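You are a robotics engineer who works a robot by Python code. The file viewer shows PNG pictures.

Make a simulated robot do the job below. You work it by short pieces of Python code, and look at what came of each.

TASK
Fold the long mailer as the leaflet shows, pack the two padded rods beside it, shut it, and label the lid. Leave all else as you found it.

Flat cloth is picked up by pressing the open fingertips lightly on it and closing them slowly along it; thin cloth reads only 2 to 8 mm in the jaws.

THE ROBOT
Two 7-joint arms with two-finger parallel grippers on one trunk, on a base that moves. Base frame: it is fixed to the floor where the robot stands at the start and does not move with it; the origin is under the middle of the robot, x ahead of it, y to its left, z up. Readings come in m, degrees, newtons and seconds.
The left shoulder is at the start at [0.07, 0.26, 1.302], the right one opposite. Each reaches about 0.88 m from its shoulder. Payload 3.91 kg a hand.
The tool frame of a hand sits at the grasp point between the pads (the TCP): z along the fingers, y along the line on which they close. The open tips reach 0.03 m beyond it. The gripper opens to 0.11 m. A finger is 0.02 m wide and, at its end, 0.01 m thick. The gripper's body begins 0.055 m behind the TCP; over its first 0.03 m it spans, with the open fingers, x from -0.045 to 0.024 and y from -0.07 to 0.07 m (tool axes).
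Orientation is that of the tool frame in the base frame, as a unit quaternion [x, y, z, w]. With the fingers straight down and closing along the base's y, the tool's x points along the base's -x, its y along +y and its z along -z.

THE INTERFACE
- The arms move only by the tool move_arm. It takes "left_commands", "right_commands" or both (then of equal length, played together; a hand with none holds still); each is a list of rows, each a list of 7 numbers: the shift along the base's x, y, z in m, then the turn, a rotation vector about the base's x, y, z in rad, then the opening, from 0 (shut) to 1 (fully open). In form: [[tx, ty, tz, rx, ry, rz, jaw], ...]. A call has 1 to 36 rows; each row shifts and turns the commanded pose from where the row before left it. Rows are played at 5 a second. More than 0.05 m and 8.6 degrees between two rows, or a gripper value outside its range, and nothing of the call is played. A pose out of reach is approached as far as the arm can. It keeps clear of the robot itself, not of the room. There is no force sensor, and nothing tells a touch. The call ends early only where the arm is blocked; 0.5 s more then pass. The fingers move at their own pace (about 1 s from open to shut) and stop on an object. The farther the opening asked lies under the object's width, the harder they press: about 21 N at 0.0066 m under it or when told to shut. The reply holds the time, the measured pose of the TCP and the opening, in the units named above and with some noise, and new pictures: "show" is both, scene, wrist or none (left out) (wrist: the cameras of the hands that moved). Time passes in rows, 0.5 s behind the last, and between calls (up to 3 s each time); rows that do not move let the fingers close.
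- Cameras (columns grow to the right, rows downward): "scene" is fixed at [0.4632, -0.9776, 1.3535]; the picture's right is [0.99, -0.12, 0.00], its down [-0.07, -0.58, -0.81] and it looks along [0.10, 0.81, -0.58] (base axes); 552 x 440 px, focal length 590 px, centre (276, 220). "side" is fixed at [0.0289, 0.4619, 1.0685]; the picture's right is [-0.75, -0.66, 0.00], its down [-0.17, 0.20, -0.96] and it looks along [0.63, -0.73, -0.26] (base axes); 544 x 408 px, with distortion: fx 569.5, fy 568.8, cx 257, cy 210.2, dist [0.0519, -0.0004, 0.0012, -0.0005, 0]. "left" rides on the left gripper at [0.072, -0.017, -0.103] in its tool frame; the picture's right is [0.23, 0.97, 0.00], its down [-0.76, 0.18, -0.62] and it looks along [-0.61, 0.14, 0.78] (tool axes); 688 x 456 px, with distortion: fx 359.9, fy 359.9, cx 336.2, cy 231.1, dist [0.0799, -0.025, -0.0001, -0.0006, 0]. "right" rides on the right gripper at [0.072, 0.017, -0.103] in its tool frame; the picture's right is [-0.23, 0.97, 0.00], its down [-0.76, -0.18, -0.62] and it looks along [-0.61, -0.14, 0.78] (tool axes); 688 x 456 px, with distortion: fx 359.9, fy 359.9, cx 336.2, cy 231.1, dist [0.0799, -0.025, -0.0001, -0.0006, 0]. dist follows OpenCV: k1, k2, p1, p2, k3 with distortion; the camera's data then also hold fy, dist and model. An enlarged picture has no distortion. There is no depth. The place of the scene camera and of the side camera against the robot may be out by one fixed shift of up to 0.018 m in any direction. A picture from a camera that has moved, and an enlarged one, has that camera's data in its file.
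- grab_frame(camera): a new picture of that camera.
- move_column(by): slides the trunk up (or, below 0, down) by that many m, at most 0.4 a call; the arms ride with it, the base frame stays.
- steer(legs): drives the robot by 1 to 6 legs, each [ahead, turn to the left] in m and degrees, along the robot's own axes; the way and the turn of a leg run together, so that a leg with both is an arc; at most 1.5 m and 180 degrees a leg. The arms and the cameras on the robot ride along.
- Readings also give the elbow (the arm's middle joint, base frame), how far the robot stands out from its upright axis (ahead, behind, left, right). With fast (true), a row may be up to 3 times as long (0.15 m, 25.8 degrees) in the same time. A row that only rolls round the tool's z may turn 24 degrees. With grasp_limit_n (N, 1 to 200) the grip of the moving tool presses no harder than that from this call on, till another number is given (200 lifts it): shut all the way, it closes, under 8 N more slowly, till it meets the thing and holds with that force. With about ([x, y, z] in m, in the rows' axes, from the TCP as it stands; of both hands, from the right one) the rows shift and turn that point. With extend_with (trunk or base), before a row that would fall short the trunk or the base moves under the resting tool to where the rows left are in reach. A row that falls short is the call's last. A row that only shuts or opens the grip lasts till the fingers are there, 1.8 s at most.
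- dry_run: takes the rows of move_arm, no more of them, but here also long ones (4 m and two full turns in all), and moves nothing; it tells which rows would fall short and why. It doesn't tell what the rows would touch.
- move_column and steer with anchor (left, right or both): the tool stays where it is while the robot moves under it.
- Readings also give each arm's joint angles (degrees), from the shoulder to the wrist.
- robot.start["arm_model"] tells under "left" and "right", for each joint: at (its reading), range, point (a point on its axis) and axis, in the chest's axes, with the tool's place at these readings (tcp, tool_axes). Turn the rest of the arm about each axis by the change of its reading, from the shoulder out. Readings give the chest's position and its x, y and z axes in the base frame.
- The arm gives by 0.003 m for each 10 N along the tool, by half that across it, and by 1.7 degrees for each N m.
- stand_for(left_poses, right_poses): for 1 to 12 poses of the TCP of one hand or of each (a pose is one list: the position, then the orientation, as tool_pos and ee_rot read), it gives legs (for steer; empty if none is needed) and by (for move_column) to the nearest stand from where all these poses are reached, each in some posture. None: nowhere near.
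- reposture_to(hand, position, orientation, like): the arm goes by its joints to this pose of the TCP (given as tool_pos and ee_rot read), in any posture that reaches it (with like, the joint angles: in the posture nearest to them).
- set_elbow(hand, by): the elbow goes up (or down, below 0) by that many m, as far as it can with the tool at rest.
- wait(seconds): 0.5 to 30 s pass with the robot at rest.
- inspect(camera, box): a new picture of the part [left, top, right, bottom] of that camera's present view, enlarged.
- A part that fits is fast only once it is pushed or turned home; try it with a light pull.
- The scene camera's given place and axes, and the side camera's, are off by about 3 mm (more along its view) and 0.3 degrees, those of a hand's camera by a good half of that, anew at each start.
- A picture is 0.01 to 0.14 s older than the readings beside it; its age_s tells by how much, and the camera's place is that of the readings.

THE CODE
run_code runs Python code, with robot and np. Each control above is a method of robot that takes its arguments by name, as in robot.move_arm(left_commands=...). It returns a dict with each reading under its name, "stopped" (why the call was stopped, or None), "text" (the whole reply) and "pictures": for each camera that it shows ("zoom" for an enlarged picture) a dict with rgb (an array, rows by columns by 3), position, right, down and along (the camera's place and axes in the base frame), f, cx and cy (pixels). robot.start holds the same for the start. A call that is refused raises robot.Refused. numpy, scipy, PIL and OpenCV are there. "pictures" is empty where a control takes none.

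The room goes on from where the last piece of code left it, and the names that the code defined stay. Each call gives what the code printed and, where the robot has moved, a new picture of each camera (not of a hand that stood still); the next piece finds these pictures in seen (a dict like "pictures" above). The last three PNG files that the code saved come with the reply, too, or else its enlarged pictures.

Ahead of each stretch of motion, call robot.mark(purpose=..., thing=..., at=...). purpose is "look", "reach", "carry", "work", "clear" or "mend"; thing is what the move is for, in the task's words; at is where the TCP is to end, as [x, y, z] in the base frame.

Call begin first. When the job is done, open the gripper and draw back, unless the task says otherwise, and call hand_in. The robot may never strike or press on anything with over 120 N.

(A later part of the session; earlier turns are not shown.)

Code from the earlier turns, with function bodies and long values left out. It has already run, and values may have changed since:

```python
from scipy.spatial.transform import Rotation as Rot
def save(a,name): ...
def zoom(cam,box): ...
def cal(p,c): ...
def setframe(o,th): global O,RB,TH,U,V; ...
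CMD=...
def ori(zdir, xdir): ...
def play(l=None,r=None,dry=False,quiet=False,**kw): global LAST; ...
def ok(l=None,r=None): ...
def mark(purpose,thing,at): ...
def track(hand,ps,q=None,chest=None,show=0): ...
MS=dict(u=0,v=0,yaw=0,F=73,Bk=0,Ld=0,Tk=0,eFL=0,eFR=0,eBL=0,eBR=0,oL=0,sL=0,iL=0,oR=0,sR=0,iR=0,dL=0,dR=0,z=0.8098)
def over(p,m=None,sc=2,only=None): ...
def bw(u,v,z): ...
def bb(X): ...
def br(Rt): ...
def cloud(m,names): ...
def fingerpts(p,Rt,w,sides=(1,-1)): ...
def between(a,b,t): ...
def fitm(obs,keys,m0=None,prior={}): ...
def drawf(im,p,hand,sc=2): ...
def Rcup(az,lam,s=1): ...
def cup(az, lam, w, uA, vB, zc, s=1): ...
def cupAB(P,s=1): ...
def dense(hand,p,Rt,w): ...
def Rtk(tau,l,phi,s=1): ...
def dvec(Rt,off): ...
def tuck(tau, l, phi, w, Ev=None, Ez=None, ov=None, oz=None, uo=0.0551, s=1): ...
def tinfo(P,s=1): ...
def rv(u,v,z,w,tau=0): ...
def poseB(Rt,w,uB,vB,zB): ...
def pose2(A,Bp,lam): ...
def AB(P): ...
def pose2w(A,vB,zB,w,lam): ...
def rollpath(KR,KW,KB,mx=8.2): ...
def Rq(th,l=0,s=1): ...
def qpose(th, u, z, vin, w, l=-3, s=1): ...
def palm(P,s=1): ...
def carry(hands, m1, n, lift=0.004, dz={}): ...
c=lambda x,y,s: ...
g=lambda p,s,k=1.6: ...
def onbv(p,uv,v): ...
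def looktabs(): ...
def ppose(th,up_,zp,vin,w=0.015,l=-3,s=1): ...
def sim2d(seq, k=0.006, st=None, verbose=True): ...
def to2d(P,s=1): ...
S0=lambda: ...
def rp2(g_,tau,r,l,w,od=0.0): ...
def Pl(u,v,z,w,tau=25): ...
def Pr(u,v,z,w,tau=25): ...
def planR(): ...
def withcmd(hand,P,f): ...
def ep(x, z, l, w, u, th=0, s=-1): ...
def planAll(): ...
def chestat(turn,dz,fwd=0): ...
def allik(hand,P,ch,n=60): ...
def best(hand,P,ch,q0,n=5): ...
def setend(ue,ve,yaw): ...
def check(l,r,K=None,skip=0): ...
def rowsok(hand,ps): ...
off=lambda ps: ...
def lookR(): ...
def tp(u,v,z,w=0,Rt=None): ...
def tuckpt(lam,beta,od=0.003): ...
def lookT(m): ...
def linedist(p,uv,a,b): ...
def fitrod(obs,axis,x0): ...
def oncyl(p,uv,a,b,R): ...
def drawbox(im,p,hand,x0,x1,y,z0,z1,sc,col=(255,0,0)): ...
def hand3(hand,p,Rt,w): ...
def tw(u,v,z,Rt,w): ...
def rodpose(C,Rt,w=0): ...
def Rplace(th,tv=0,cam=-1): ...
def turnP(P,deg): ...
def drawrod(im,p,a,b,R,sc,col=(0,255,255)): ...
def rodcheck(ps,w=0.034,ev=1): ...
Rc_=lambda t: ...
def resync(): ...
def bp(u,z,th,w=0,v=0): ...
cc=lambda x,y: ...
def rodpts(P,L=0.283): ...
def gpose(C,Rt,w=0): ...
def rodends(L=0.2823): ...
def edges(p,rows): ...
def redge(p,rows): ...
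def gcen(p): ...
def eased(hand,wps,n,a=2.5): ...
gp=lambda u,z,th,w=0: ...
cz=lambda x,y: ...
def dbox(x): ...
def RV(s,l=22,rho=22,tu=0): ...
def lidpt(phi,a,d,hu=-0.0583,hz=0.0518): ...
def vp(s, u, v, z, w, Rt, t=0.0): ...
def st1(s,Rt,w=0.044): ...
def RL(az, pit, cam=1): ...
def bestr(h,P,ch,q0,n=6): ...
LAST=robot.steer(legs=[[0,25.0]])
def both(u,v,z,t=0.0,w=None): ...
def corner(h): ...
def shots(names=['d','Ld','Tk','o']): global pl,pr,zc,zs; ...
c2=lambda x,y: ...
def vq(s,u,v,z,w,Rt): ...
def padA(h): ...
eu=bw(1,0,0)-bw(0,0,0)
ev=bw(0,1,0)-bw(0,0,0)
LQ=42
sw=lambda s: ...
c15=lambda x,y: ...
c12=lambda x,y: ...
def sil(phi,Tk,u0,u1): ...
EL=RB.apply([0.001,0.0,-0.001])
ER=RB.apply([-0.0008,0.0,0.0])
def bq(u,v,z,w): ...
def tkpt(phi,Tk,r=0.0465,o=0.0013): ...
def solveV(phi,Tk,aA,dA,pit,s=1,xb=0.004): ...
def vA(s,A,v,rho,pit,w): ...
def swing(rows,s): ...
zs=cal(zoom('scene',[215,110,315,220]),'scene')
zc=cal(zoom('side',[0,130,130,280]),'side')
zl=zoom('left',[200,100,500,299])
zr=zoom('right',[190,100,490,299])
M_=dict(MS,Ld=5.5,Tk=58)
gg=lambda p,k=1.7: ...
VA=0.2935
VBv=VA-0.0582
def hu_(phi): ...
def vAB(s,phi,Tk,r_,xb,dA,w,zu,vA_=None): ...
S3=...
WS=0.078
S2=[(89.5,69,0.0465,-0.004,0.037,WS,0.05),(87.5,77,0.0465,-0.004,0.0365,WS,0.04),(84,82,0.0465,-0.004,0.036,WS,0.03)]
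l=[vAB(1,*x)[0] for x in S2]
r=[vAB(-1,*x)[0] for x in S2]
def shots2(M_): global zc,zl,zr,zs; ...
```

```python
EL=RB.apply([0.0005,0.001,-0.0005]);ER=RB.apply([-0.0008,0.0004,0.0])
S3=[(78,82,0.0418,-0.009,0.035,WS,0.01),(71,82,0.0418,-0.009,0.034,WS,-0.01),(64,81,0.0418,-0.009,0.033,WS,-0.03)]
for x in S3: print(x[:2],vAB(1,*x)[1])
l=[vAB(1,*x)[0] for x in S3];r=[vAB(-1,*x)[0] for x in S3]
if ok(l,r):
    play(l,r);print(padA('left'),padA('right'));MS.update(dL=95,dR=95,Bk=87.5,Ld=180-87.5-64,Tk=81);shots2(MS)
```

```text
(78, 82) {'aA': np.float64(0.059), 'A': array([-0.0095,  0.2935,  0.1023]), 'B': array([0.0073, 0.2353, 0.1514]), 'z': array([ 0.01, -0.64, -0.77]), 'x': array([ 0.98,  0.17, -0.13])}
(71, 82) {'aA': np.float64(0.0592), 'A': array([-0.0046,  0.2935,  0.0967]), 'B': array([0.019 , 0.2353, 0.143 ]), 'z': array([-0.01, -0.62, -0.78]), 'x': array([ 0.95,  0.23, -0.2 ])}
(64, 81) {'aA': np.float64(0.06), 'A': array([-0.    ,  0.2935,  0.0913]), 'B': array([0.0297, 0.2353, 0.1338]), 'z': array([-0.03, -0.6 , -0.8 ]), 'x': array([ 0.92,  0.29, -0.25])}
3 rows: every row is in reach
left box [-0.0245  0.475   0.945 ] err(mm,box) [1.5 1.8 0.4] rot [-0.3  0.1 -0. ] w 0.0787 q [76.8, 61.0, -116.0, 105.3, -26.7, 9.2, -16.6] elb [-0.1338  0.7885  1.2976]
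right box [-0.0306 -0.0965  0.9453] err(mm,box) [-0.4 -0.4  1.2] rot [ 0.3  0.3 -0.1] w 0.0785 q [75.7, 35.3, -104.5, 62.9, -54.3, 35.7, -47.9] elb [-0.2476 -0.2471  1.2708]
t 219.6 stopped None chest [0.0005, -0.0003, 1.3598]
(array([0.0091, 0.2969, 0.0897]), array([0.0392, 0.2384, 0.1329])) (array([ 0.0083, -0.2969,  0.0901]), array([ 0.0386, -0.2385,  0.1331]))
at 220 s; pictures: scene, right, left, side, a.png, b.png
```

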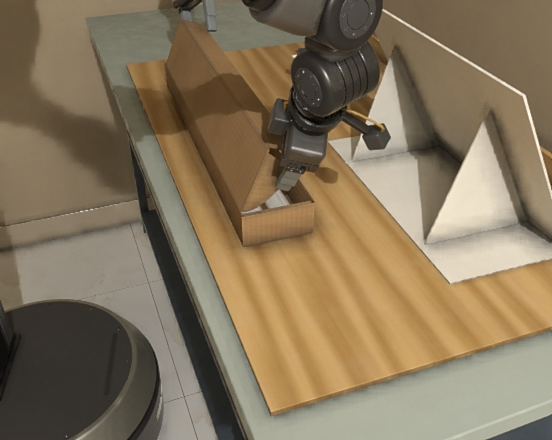

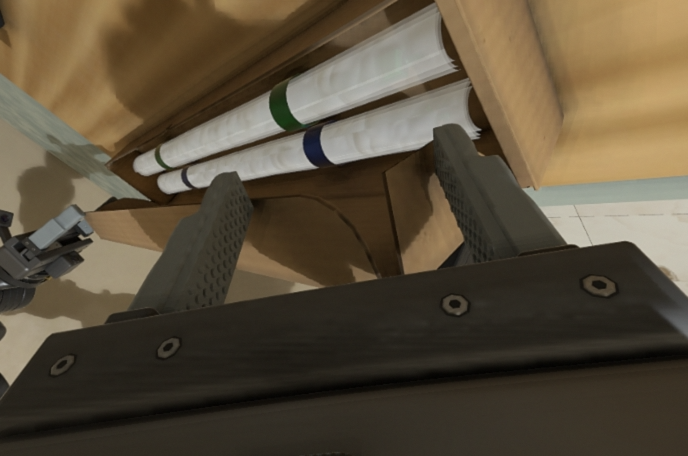

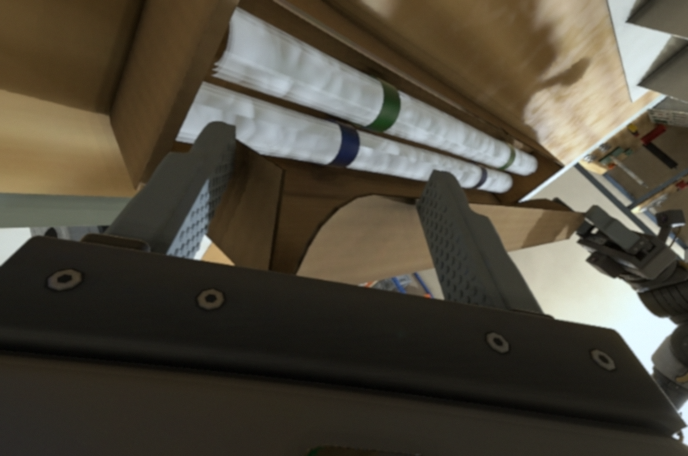

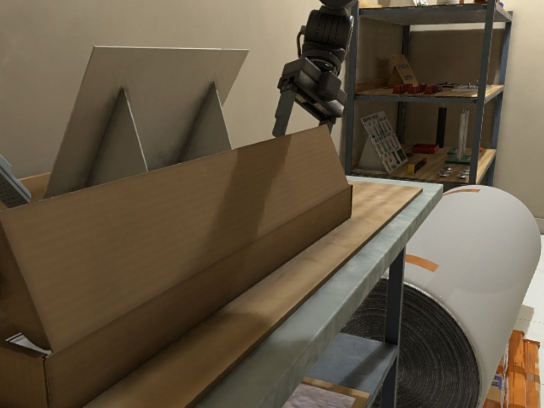

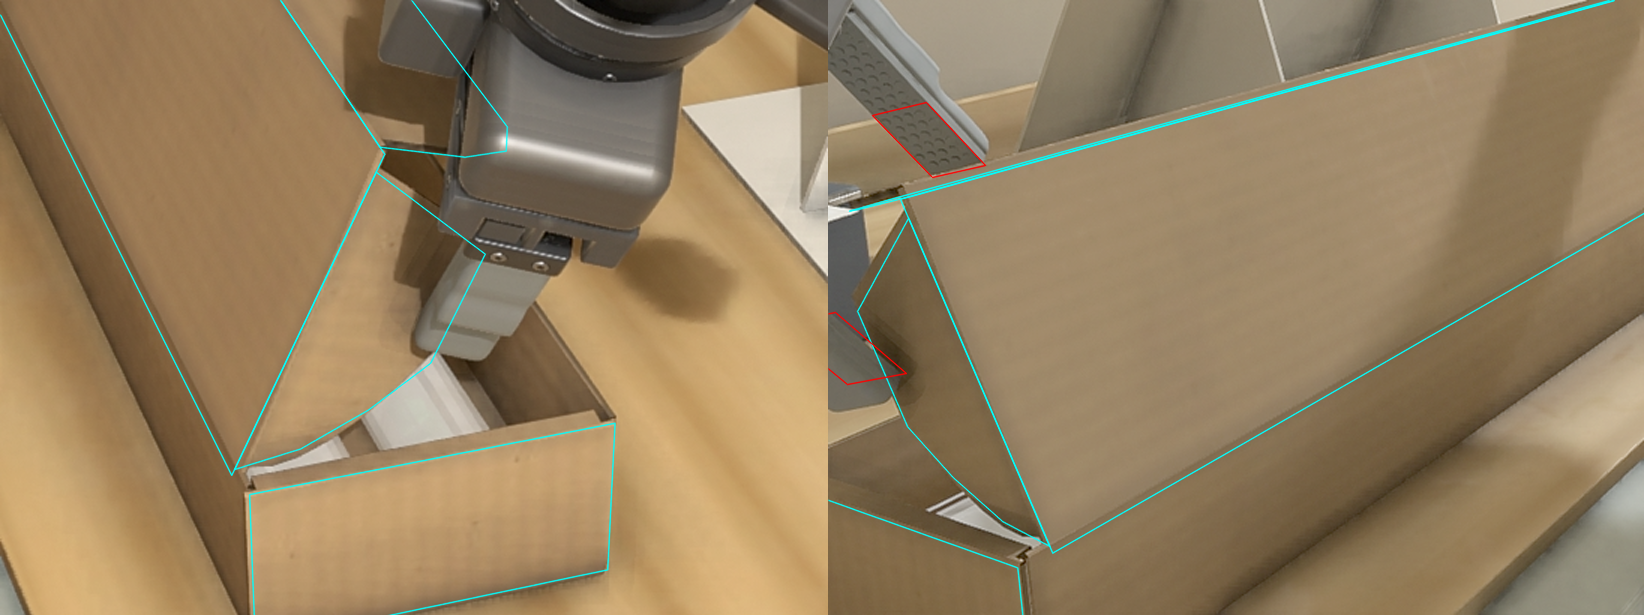

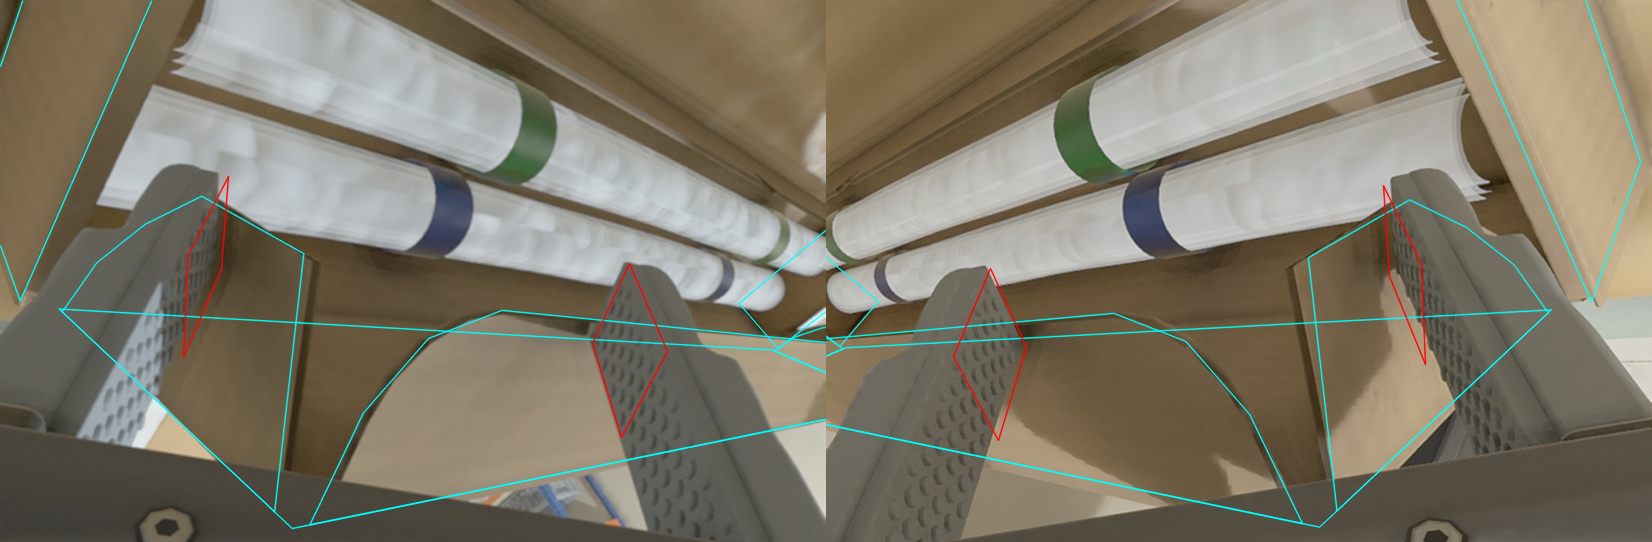

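```python
S4=[(58,81,0.0418,-0.009,0.032,WS,-0.05),(52,80,0.0418,-0.009,0.031,WS,-0.07),(46,79,0.0418,-0.009,0.0305,WS,-0.085),(40,78,0.0418,-0.009,0.030,WS,-0.1)]
for x in S4: print(x[:2],vAB(1,*x)[1])
l=[vAB(1,*x)[0] for x in S4];r=[vAB(-1,*x)[0] for x in S4]
F_=np.array([bb(x) for x in fingerpts(l[-1][0],l[-1][1],WS)]);print('low',F_[:,2].min()-0.8098)
if ok(l,r):
    play(l,r);print(padA('left'),padA('right'));MS.update(dL=96,dR=96,Bk=89.5,Ld=180-89.5-41,Tk=79);shots2(MS)
```

```text
(58, 81) {'aA': np.float64(0.0602), 'A': array([0.003 , 0.2935, 0.0859]), 'B': array([0.0378, 0.2353, 0.1244]), 'z': array([-0.05, -0.57, -0.82]), 'x': array([ 0.89,  0.34, -0.29])}
(52, 80) {'aA': np.float64(0.0611), 'A': array([0.006 , 0.2935, 0.0808]), 'B': array([0.0452, 0.2353, 0.1149]), 'z': array([-0.07, -0.54, -0.84]), 'x': array([ 0.86,  0.39, -0.32])}
(46, 79) {'aA': np.float64(0.0619), 'A': array([0.0089, 0.2935, 0.0751]), 'B': array([0.0517, 0.2353, 0.1046]), 'z': array([-0.08, -0.5 , -0.86]), 'x': array([ 0.83,  0.44, -0.34])}
(40, 78) {'aA': np.float64(0.0626), 'A': array([0.0113, 0.2935, 0.0691]), 'B': array([0.057 , 0.2353, 0.0936]), 'z': array([-0.1 , -0.45, -0.89]), 'x': array([ 0.8 ,  0.49, -0.34])}
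low 0.06122733658732282
4 rows: every row is in reach
left box [-0.0053  0.4719  0.9162] err(mm,box) [0.4 1.5 1. ] rot [-0.3 -0.2 -0.2] w 0.0781 q [77.3, 52.3, -115.7, 97.1, -36.4, 8.8, -1.0] elb [-0.0977  0.7409  1.2944]
right box [-0.0091 -0.0941  0.9161] err(mm,box) [ 0.8 -0.4  1.4] rot [-0.   0.3 -0. ] w 0.0776 q [76.0, 24.5, -109.1, 49.7, -60.6, 33.2, -37.8] elb [-0.2057 -0.1882  1.2678]
t 221.0 stopped None chest [0.0, -0.0004, 1.3598]
(array([0.0186, 0.2983, 0.0673]), array([0.0641, 0.24  , 0.0924])) (array([ 0.02  , -0.2986,  0.0676]), array([ 0.0657, -0.2407,  0.0918]))
at 221 s; pictures: scene, right, left, side, a.png, b.png
```

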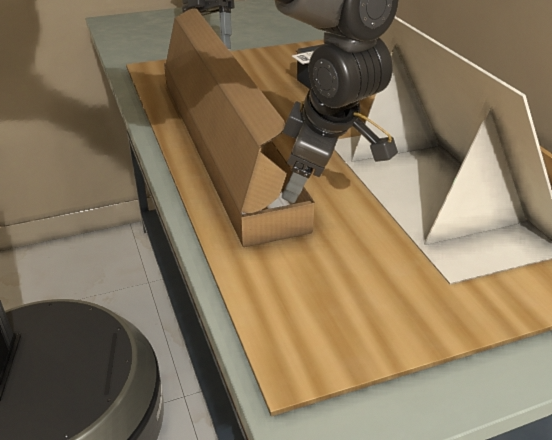

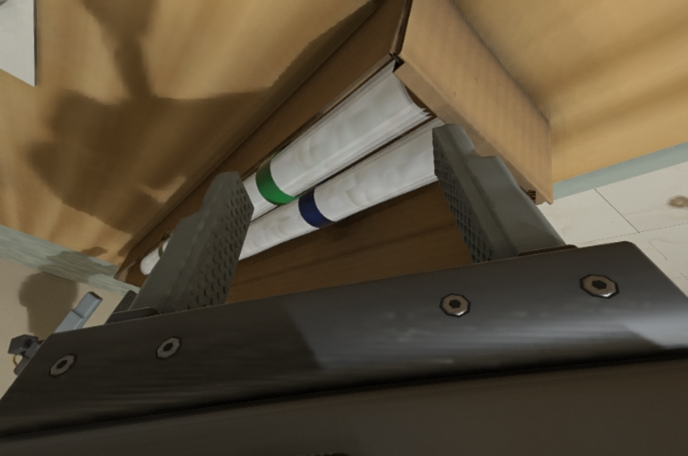

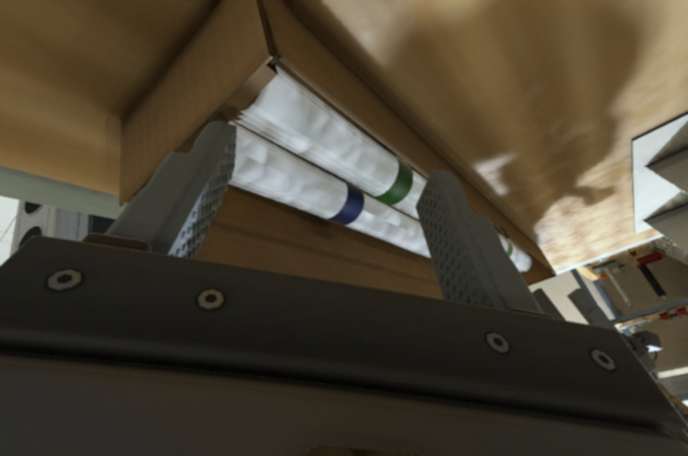

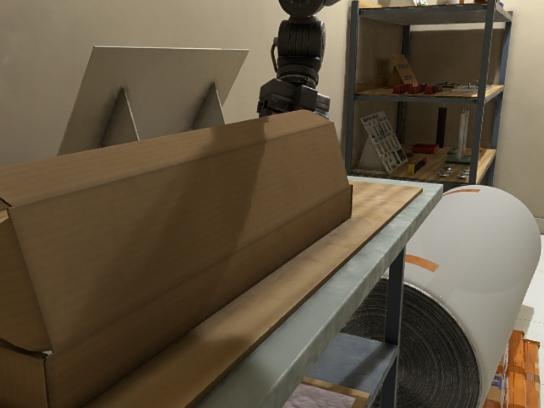

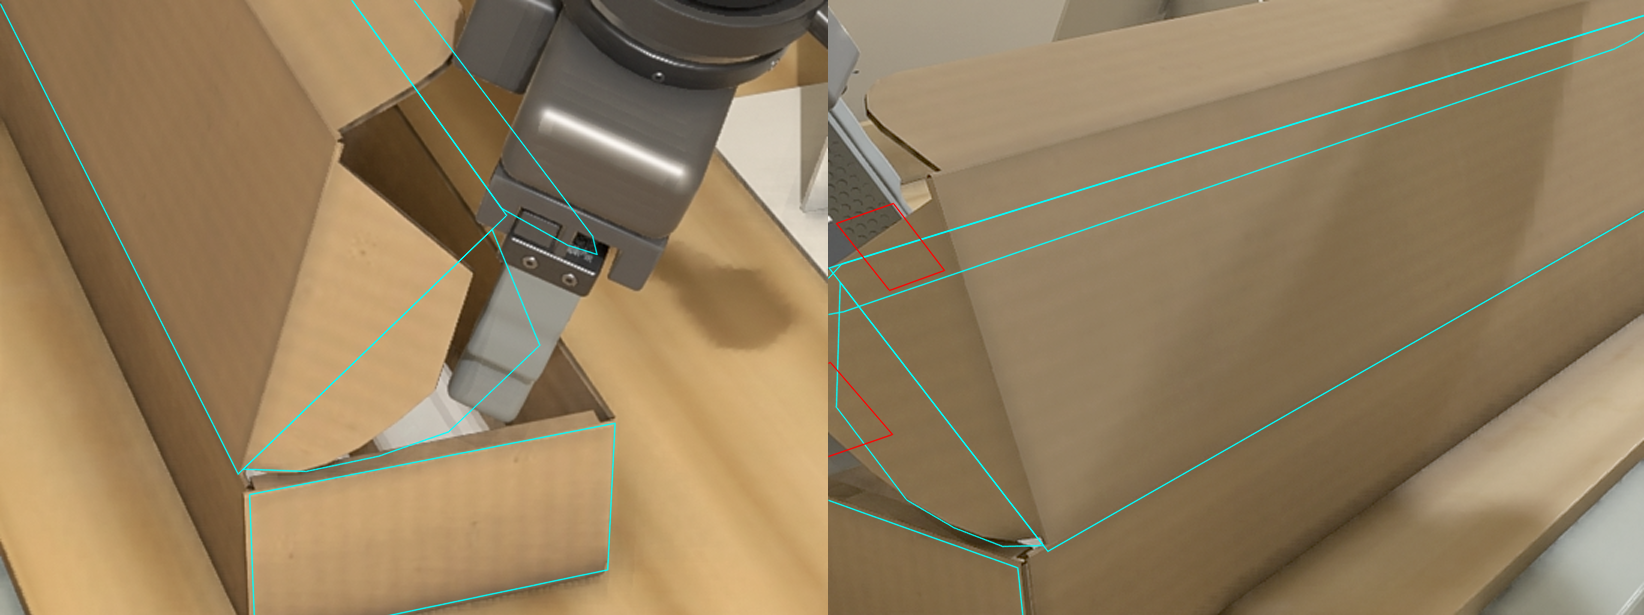

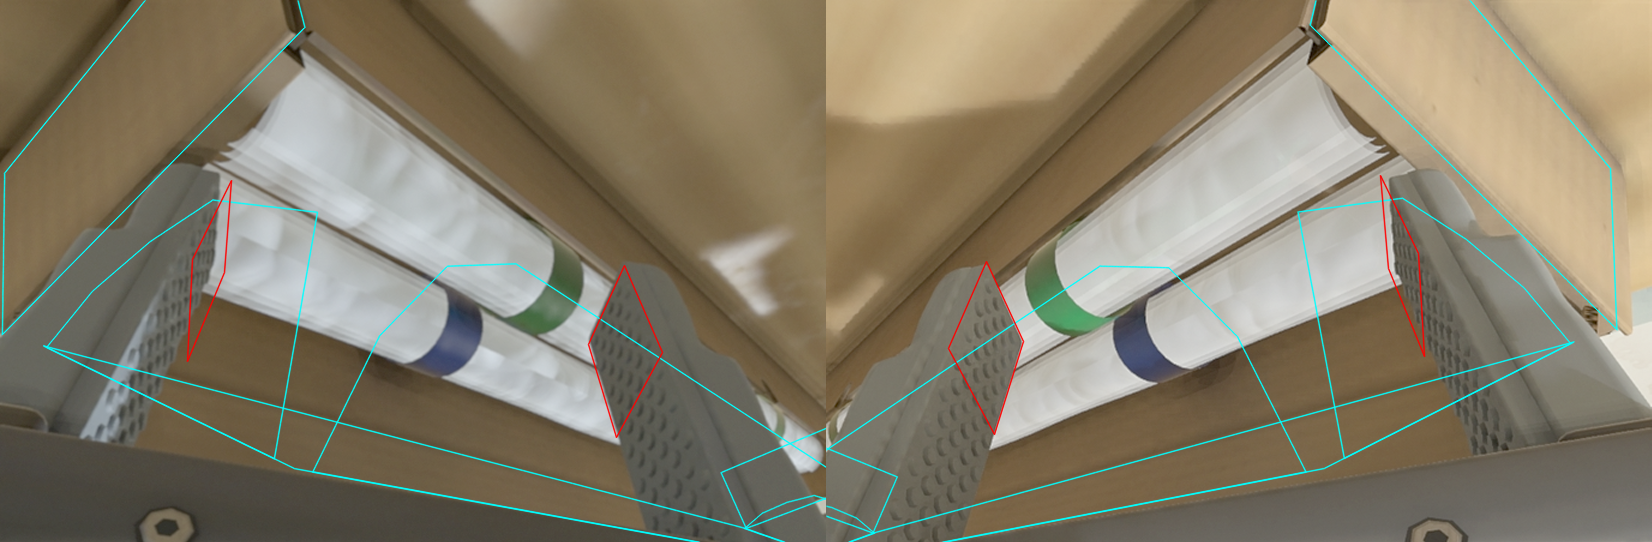

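```python
zs=cal(zoom('scene',[225,130,325,230]),'scene');zc=cal(zoom('side',[0,150,180,380]),'side');z5=cal(zoom('scene',[232,185,302,240]),'scene');z6=cal(zoom('side',[0,310,90,378]),'side')
save(np.hstack([g(zs,1.5,1.2)[:615],g(zc,1.5,1.6)[:615]]),'a.png');save(np.hstack([g(z5,1.5,1.3)[:610],g(z6,1.5,1.9)[:610]]),'b.png')
```

```text
at 221 s; pictures: a.png, b.png
```

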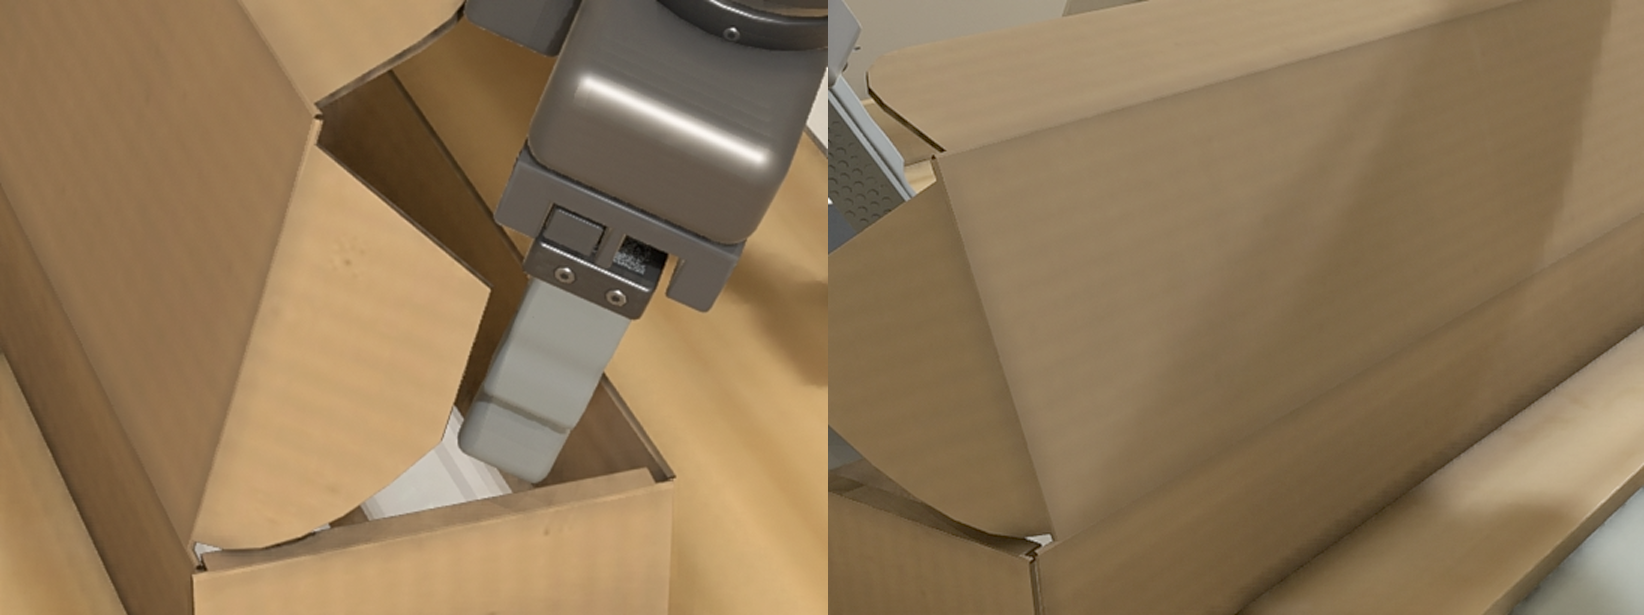

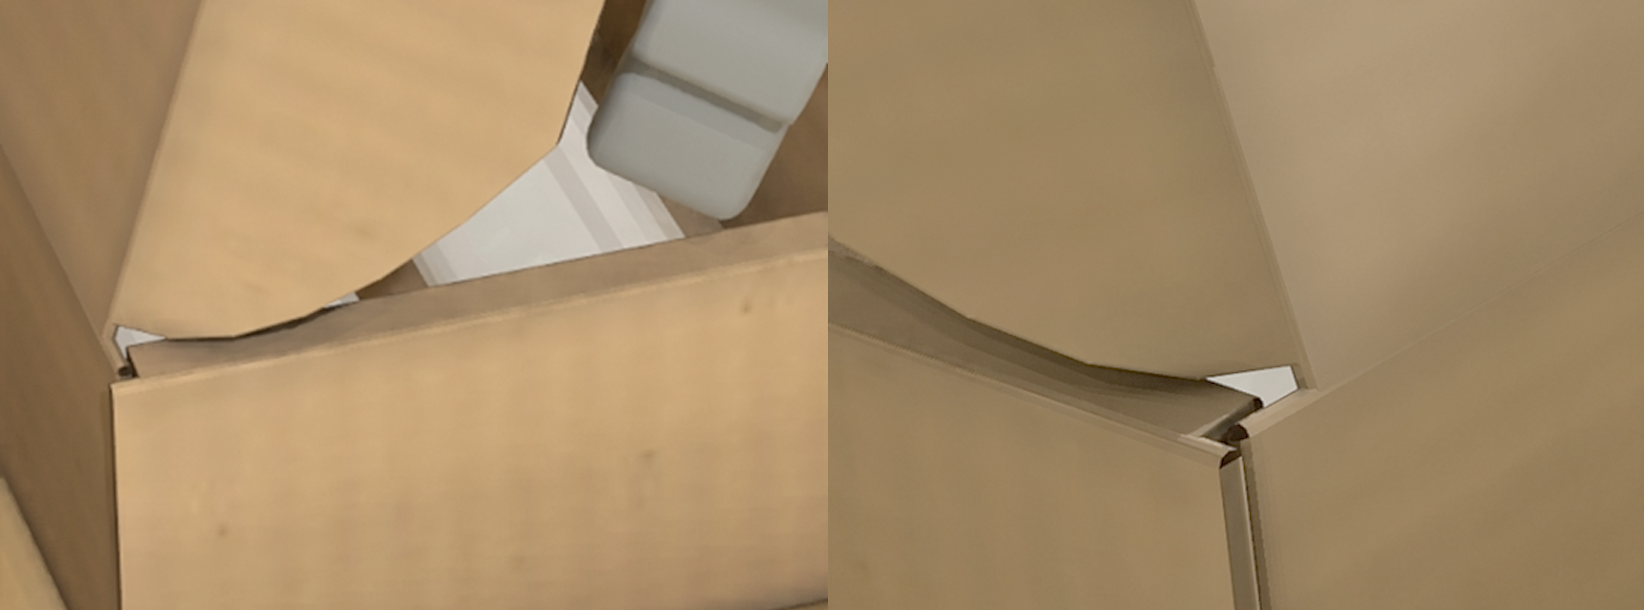

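```python
obs=[(zs,c15(673,481),'oR',2),(zs,c15(194,574),'oR',3),(zs,c15(489,287),'dR',4),(zs,c15(442,440),'dR',3),(zs,c15(317,120),'Ld',0),(zs,c15(321,147),'dR',5),(z5,c15(117,325),'dR',0),
(zc,c15(936-828,158),'Ld',3),(zc,c15(1030-828,562),'oL',3),(z6,c15(1293-828,366),'dL',0),(zc,c15(868-828,92),'Tk',1)]
M_=dict(MS,Bk=89,Ld=18,Tk=49,dL=65,dR=65);M_.update(fitm(obs,['u','v','yaw','Bk','Ld','dR','Tk'],M_))
for d_ in(M_['dR'],): M_['dL']=d_
save(np.hstack([over(gg(zs,1.2),M_,1.5,['Ld','Tk','d','oR'])[:615],over(gg(zc),M_,1.5,['Ld','Tk','d','oL'])[:615]]),'a.png');save(np.hstack([over(gg(z5,1.3),M_,1.5,['Ld','d','oR','sR'])[:610],over(gg(z6,1.9),M_,1.5,['Ld','d','oL','sL'])[:610]]),'b.png')
LIDN=cloud(M_,['Ld','Tk','d'])
for h in('left','right'):
    H=hand3(h,np.array(LAST[h+'_tool_pos']),Rot.from_quat(LAST[h+'_ee_rot']),0.078);d_,i_=LIDN.query(H);k=d_.argmin();print(h,d_.min(),np.round(bb(H[k])-[0,0,0.8098],3))
```

```text
{'u': -0.0525, 'v': 0.1889, 'yaw': -0.7076, 'Bk': 92.4909, 'Ld': 14.5271, 'dR': 54.531, 'Tk': 38.6937} res [1.1 0.9 1.1 0.5 0.9 1.7 0.1 2.1 1.1 1.1 3.5]
left 0.003857168442782012 [0.013 0.286 0.17 ]
right 0.005884403655505903 [ 0.016 -0.286  0.17 ]
at 221 s; pictures: a.png, b.png
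```

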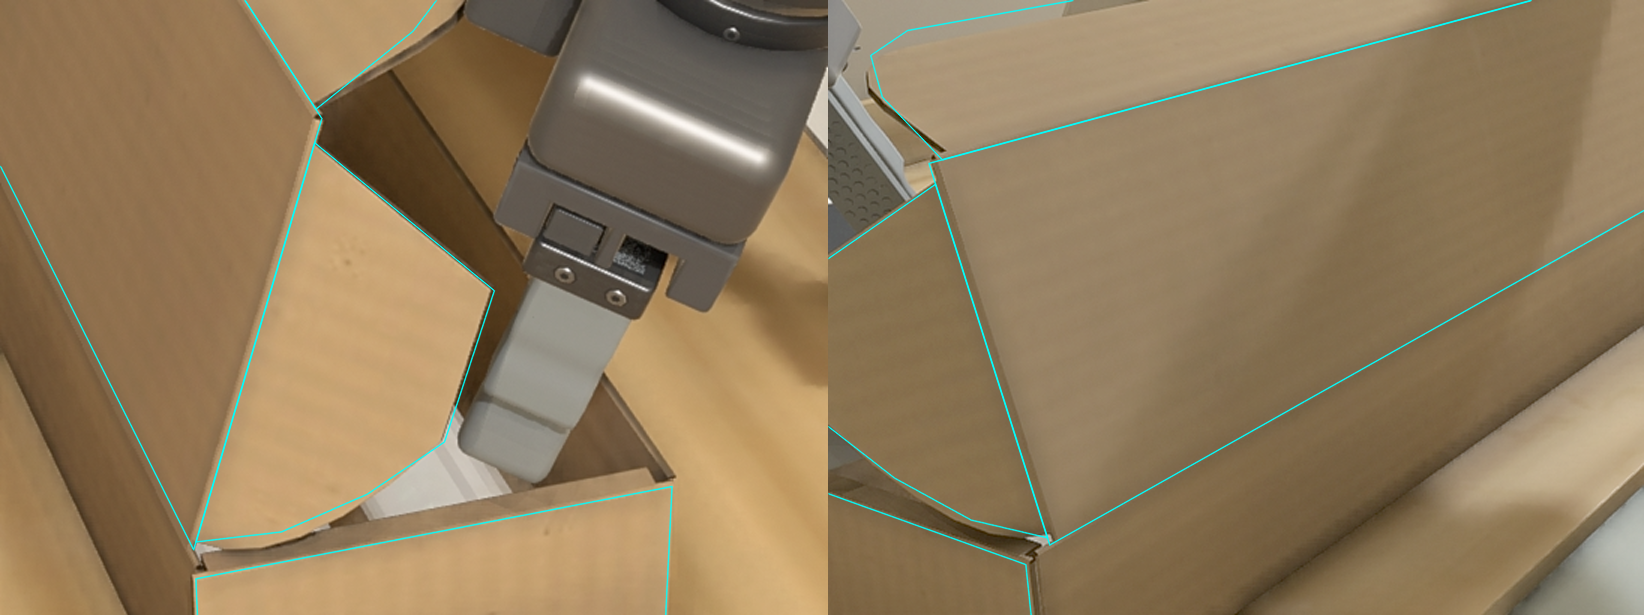

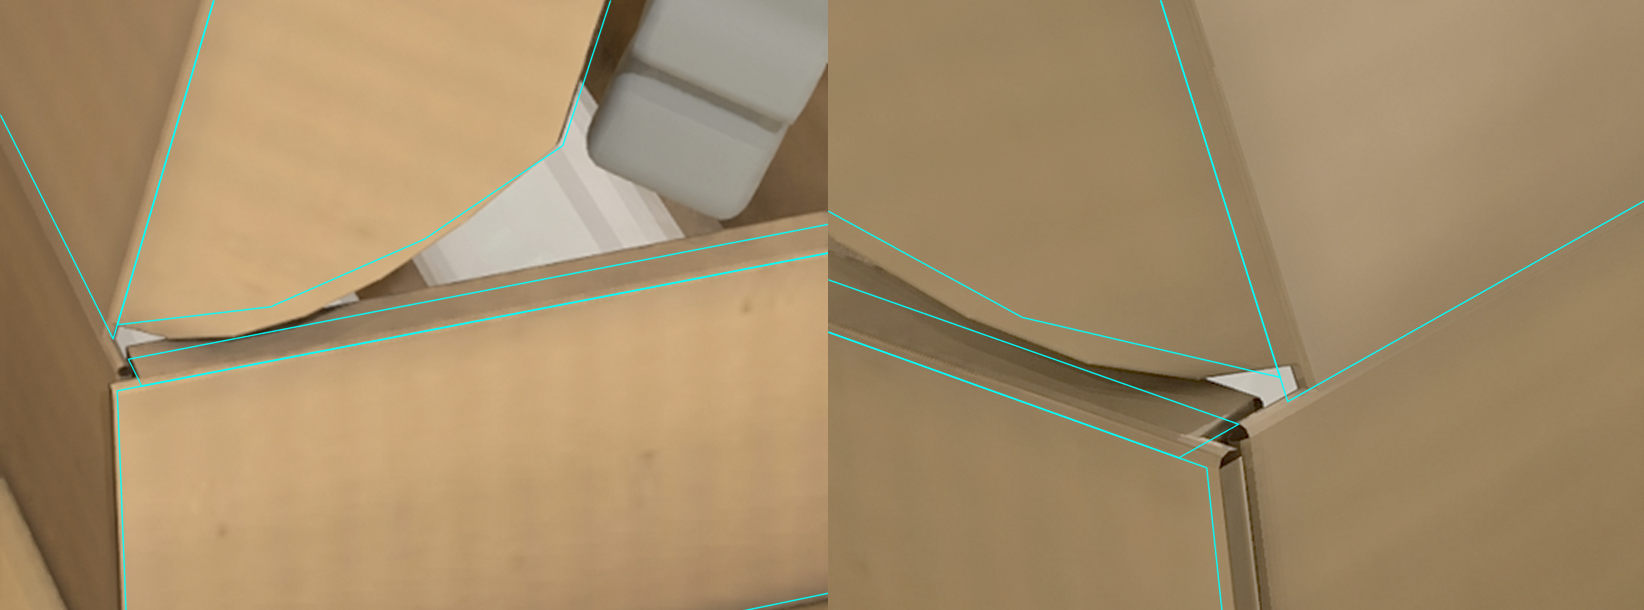

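```python
MS.update(u=-0.0525,v=0.1892,yaw=-0.66,Bk=91,Ld=16,Tk=49,dL=54,dR=54)
nmA=['F','Bk','Ld','Tk','e','o','s','i','d'];ALL=cloud(MS,nmA);ALL2=cloud(dict(MS,Ld=10),nmA)
HU=-0.0529
def rg(s,phi,da,dd,v,w=0.078,hu=None):
    # hand rigid with the lid: A's back corner at (0.0595+da,0.028+dd)
    Rt=RV(s,LQ,90,phi-44);A=lidpt(phi,0.0595+da,0.028+dd,hu or HU,0.052)
    return (bw(A[0],s*v,0.8098+A[1])-Rt.apply([-0.009,-s*w/2,0.03])-(EL if s>0 else ER),Rt,w/0.11)
TR={}
for h,s in(('left',1),('right',-1)):
    p,R,j=CMD[h];E1=rg(s,75,0.004,-0.011,0.336)
    TR[h]=eased(h,[(p+0.018*eu+s*0.016*ev+[0,0,0.022],between(R,E1[1],0.05),j),vq(s,0.034,0.346,0.138,0.078,between(R,E1[1],0.5)),vq(s,0.006,0.344,0.132,0.078,between(R,E1[1],0.85)),E1],10,1.2)
l,r=TR['left'],TR['right'];check(l,r);print([round(ALL2.query(hand3('left',P[0],P[1],0.078))[0].min(),3) for P in l]);print(rowsok('left',l),rowsok('right',r))
sw=lambda s:[rg(s,ph,0,0,0.2935) for ph in(74,62,50,40)]
print(track('left',l+sw(1),show=3)[:3],track('right',r+sw(-1),show=3)[:3]);ok(l,r)
```

```text
1 L [0.053 0.277 0.091] box 0.016 stand 0.35 | R [ 0.055 -0.278  0.09 ] box 0.019 stand 0.10 | hands 0.476
2 L [0.061 0.29  0.113] box 0.026 stand 0.35 | R [ 0.061 -0.291  0.112] box 0.027 stand 0.09 | hands 0.502
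3 L [0.058 0.301 0.133] box 0.029 stand 0.36 | R [ 0.056 -0.301  0.133] box 0.027 stand 0.09 | hands 0.521
4 L [0.051 0.309 0.151] box 0.031 stand 0.37 | R [ 0.049 -0.309  0.15 ] box 0.029 stand 0.10 | hands 0.538
5 L [0.042 0.314 0.159] box 0.024 stand 0.38 | R [ 0.042 -0.314  0.159] box 0.023 stand 0.11 | hands 0.548
6 L [0.031 0.315 0.16 ] box 0.014 stand 0.38 | R [ 0.032 -0.316  0.16 ] box 0.015 stand 0.13 | hands 0.554
7 L [0.017 0.315 0.159] box 0.013 stand 0.39 | R [ 0.017 -0.316  0.159] box 0.013 stand 0.15 | hands 0.557
8 L [0.001 0.314 0.156] box 0.018 stand 0.41 | R [ 0.001 -0.314  0.156] box 0.018 stand 0.17 | hands 0.556
9 L [-0.018  0.309  0.144] box 0.017 stand 0.42 | R [-0.017 -0.31   0.144] box 0.016 stand 0.20 | hands 0.550
10 L [-0.026  0.306  0.136] box 0.015 stand 0.42 | R [-0.025 -0.307  0.136] box 0.014 stand 0.21 | hands 0.547
[np.float64(0.022), np.float64(0.034), np.float64(0.036), np.float64(0.036), np.float64(0.034), np.float64(0.02), np.float64(0.005), np.float64(0.008), np.float64(0.009), np.float64(0.008)]
(np.float64(0.0269), np.float64(7.7)) (np.float64(0.0263), np.float64(7.7))
1 [  79.   53. -116.   97.  -37.   10.   -2.] 0.0 elb [-0.1   0.75  1.3 ] stand 0.34
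4 [  85.   66. -116.  111.  -33.    1.  -20.] 0.0 elb [-0.15  0.81  1.33] stand 0.366
7 [  79.   77. -119.  121.  -16.   -8.  -48.] 0.0 elb [-0.21  0.85  1.32] stand 0.39
10 [  65.   78. -124.  124.   10.   -9.  -78.] 0.0 elb [-0.23  0.86  1.3 ] stand 0.422
13 [  75.   64. -122.  109.  -13.    5.  -45.] 0.0 elb [-0.15  0.8   1.29] stand 0.366
14 [  76.   59. -121.  101.  -18.   15.  -38.] 0.0 elb [-0.13  0.78  1.29] stand 0.362
1 [  77.   24. -111.   47.  -60.   36.  -40.] 0.0 elb [-0.2  -0.19  1.27] stand 0.1
4 [  81.   41. -103.   71.  -53.   26.  -49.] 0.0001 elb [-0.27 -0.27  1.3 ] stand 0.095
7 [  75.   55. -100.   86.  -38.   22.  -65.] 0.0 elb [-0.35 -0.32  1.29] stand 0.146
10 [  66.   62. -100.   92.  -22.   23.  -82.] 0.0 elb [-0.4  -0.34  1.27] stand 0.205
13 [  73.   42. -105.   72.  -41.   34.  -69.] 0.0 elb [-0.29 -0.28  1.26] stand 0.126
14 [  75.   33. -110.   57.  -48.   45.  -69.] 0.0 elb [-0.24 -0.23  1.26] stand 0.111
(np.float64(4.651314395017157e-05), np.float64(19.931547895369377), np.float64(16.80084974860008)) (np.float64(9.421999487096854e-05), np.float64(27.62425183628767), np.float64(15.44523244157881))
10 rows: every row is in reach
at 221 s; pictures: scene, side
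```

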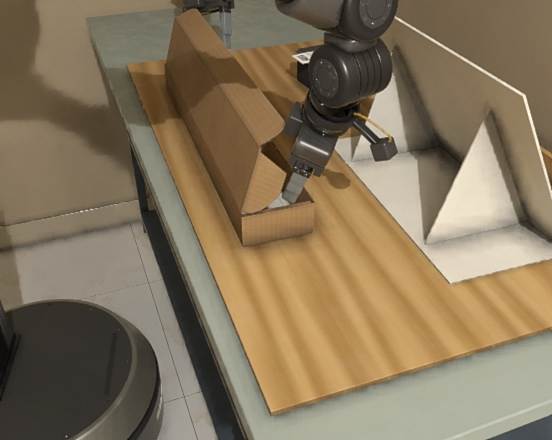

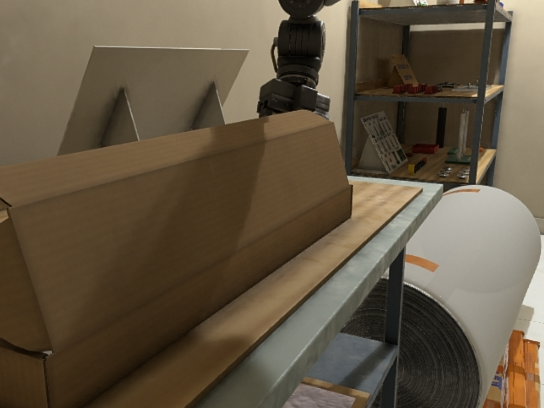

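```python
mark('mend','lid of the mailer: take flaps and crease anew after the tuck slipped',l[-1][0]);play(l,r);print(padA('left'),padA('right'));shots2(MS)
```

```text
left box [-0.0856  0.5158  0.9657] err(mm,box) [0.9 0.1 0.3] rot [ 0.  -0.3  0. ] w 0.0781 q [62.8, 77.8, -122.2, 123.3, 10.3, -9.2, -78.2] elb [-0.2306  0.8555  1.2996]
right box [-0.0934 -0.138   0.9659] err(mm,box) [-0.7 -0.2  1. ] rot [-0.   0.2 -0.2] w 0.0776 q [65.7, 61.7, -100.2, 92.4, -21.7, 22.6, -82.2] elb [-0.4015 -0.3354  1.2734]
t 223.4 stopped None chest [0.0004, 0.0012, 1.3617]
(array([-0.0117,  0.3352,  0.1145]), array([-0.0388,  0.2771,  0.1591])) (array([-0.0124, -0.3366,  0.1147]), array([-0.0388, -0.2788,  0.1592]))
at 223 s; pictures: scene, right, left, side, a.png, b.png
```

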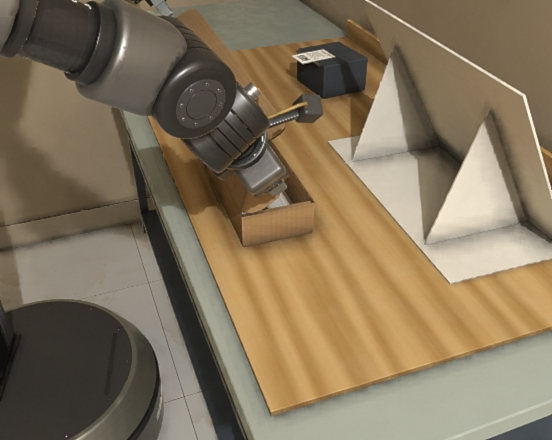

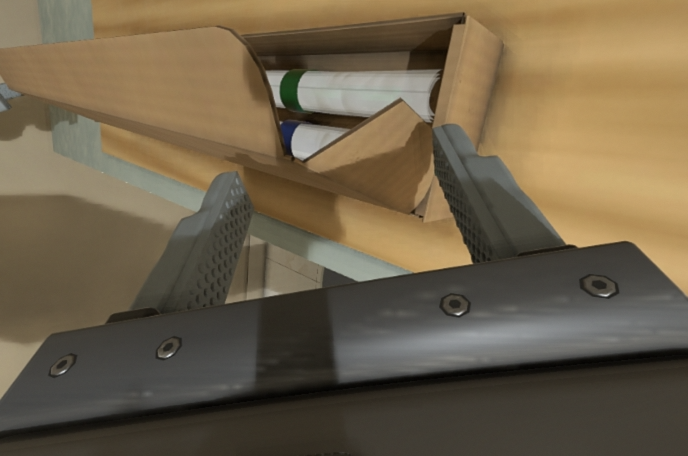

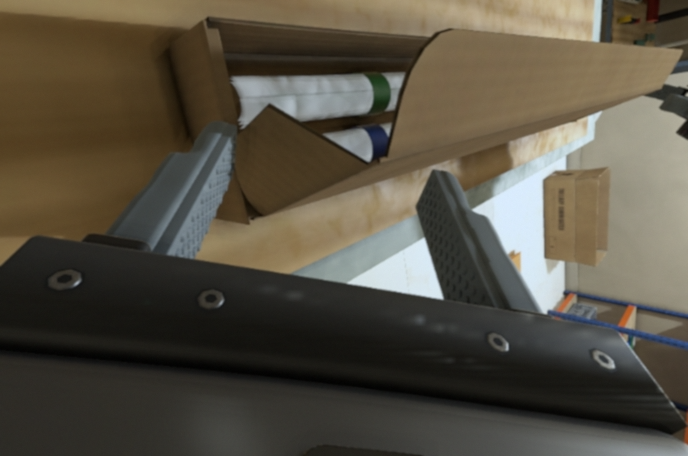

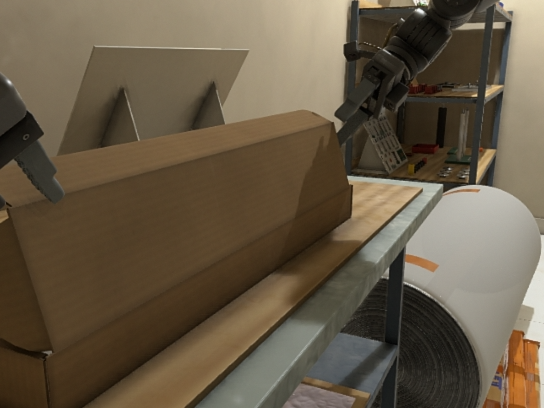

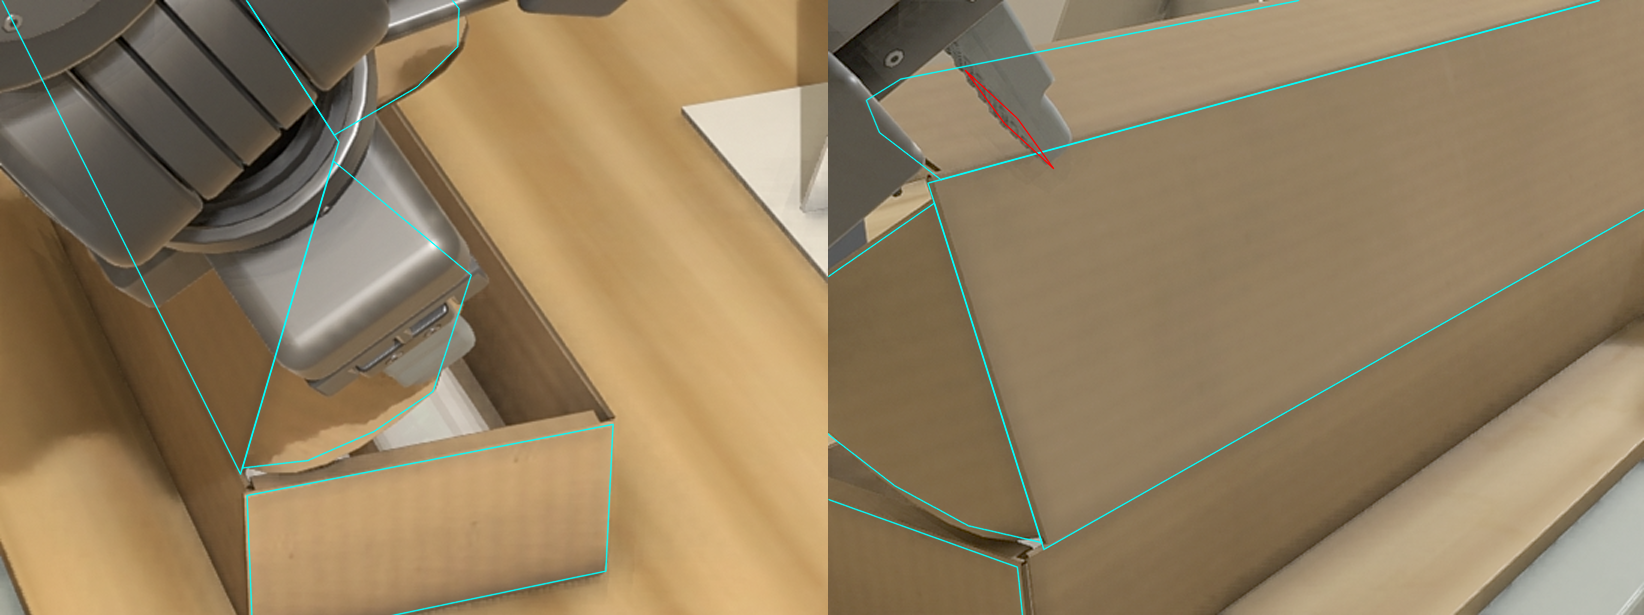

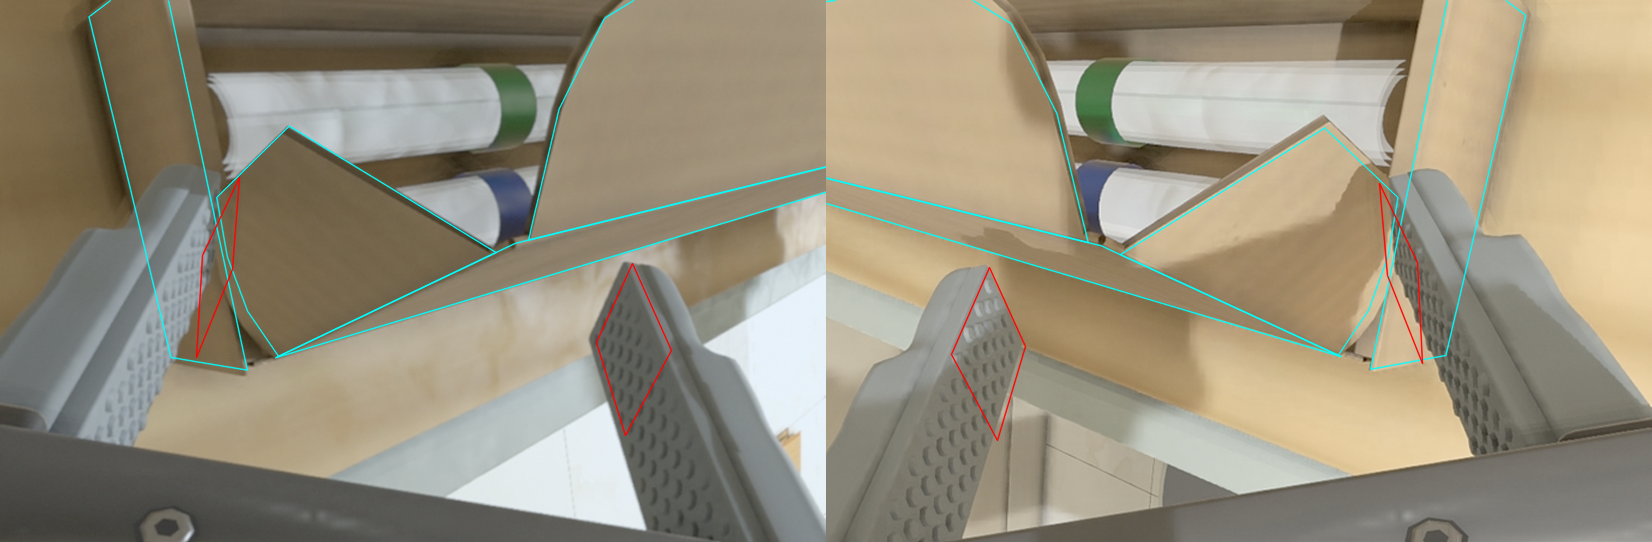

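```python
EL=RB.apply([0.0007,0.0006,0.0]);ER=RB.apply([-0.0005,0.0,0.0005])
S=[(73,0.002,-0.009,0.323),(73,0.002,-0.006,0.312),(73,0.002,-0.003,0.302),(73,0.0015,-0.001,0.2938),(71.5,0,0,0.2938),(67,-0.0003,0,0.2938),(62,-0.0005,0,0.2938)]
l=[rg(1,*x) for x in S];r=[rg(-1,*x) for x in S];print(rowsok('left',l))
if ok(l,r):
    mark('work','dust flaps and lid of the mailer',rg(1,40,0,0,0.2938)[0]);play(l,r);print(padA('left'),padA('right'));MS.update(dL=96,dR=96,Ld=89-62.5);shots2(MS)
```

```text
(np.float64(0.0139), np.float64(5.0))
7 rows: every row is in reach
left box [-0.0541  0.4733  0.9499] err(mm,box) [ 2.7 -0.2  0.3] rot [-0.  -0.1 -0.2] w 0.0787 q [69.6, 68.7, -119.2, 117.4, -5.5, -6.7, -57.9] elb [-0.1808  0.8235  1.2889]
right box [-0.0622 -0.0956  0.9484] err(mm,box) [-0.1  0.  -0.7] rot [-0.   0.1 -0.1] w 0.0786 q [71.0, 51.0, -103.7, 85.8, -30.3, 24.1, -71.0] elb [-0.3345 -0.3087  1.2693]
t 225.2 stopped None chest [0.0014, 0.0008, 1.3603]
(array([0.0103, 0.2932, 0.0939]), array([-0.0063,  0.2348,  0.144 ])) (array([ 0.0084, -0.2941,  0.0924]), array([-0.0076, -0.2356,  0.1424]))
at 225 s; pictures: scene, right, left, side, a.png, b.png
```

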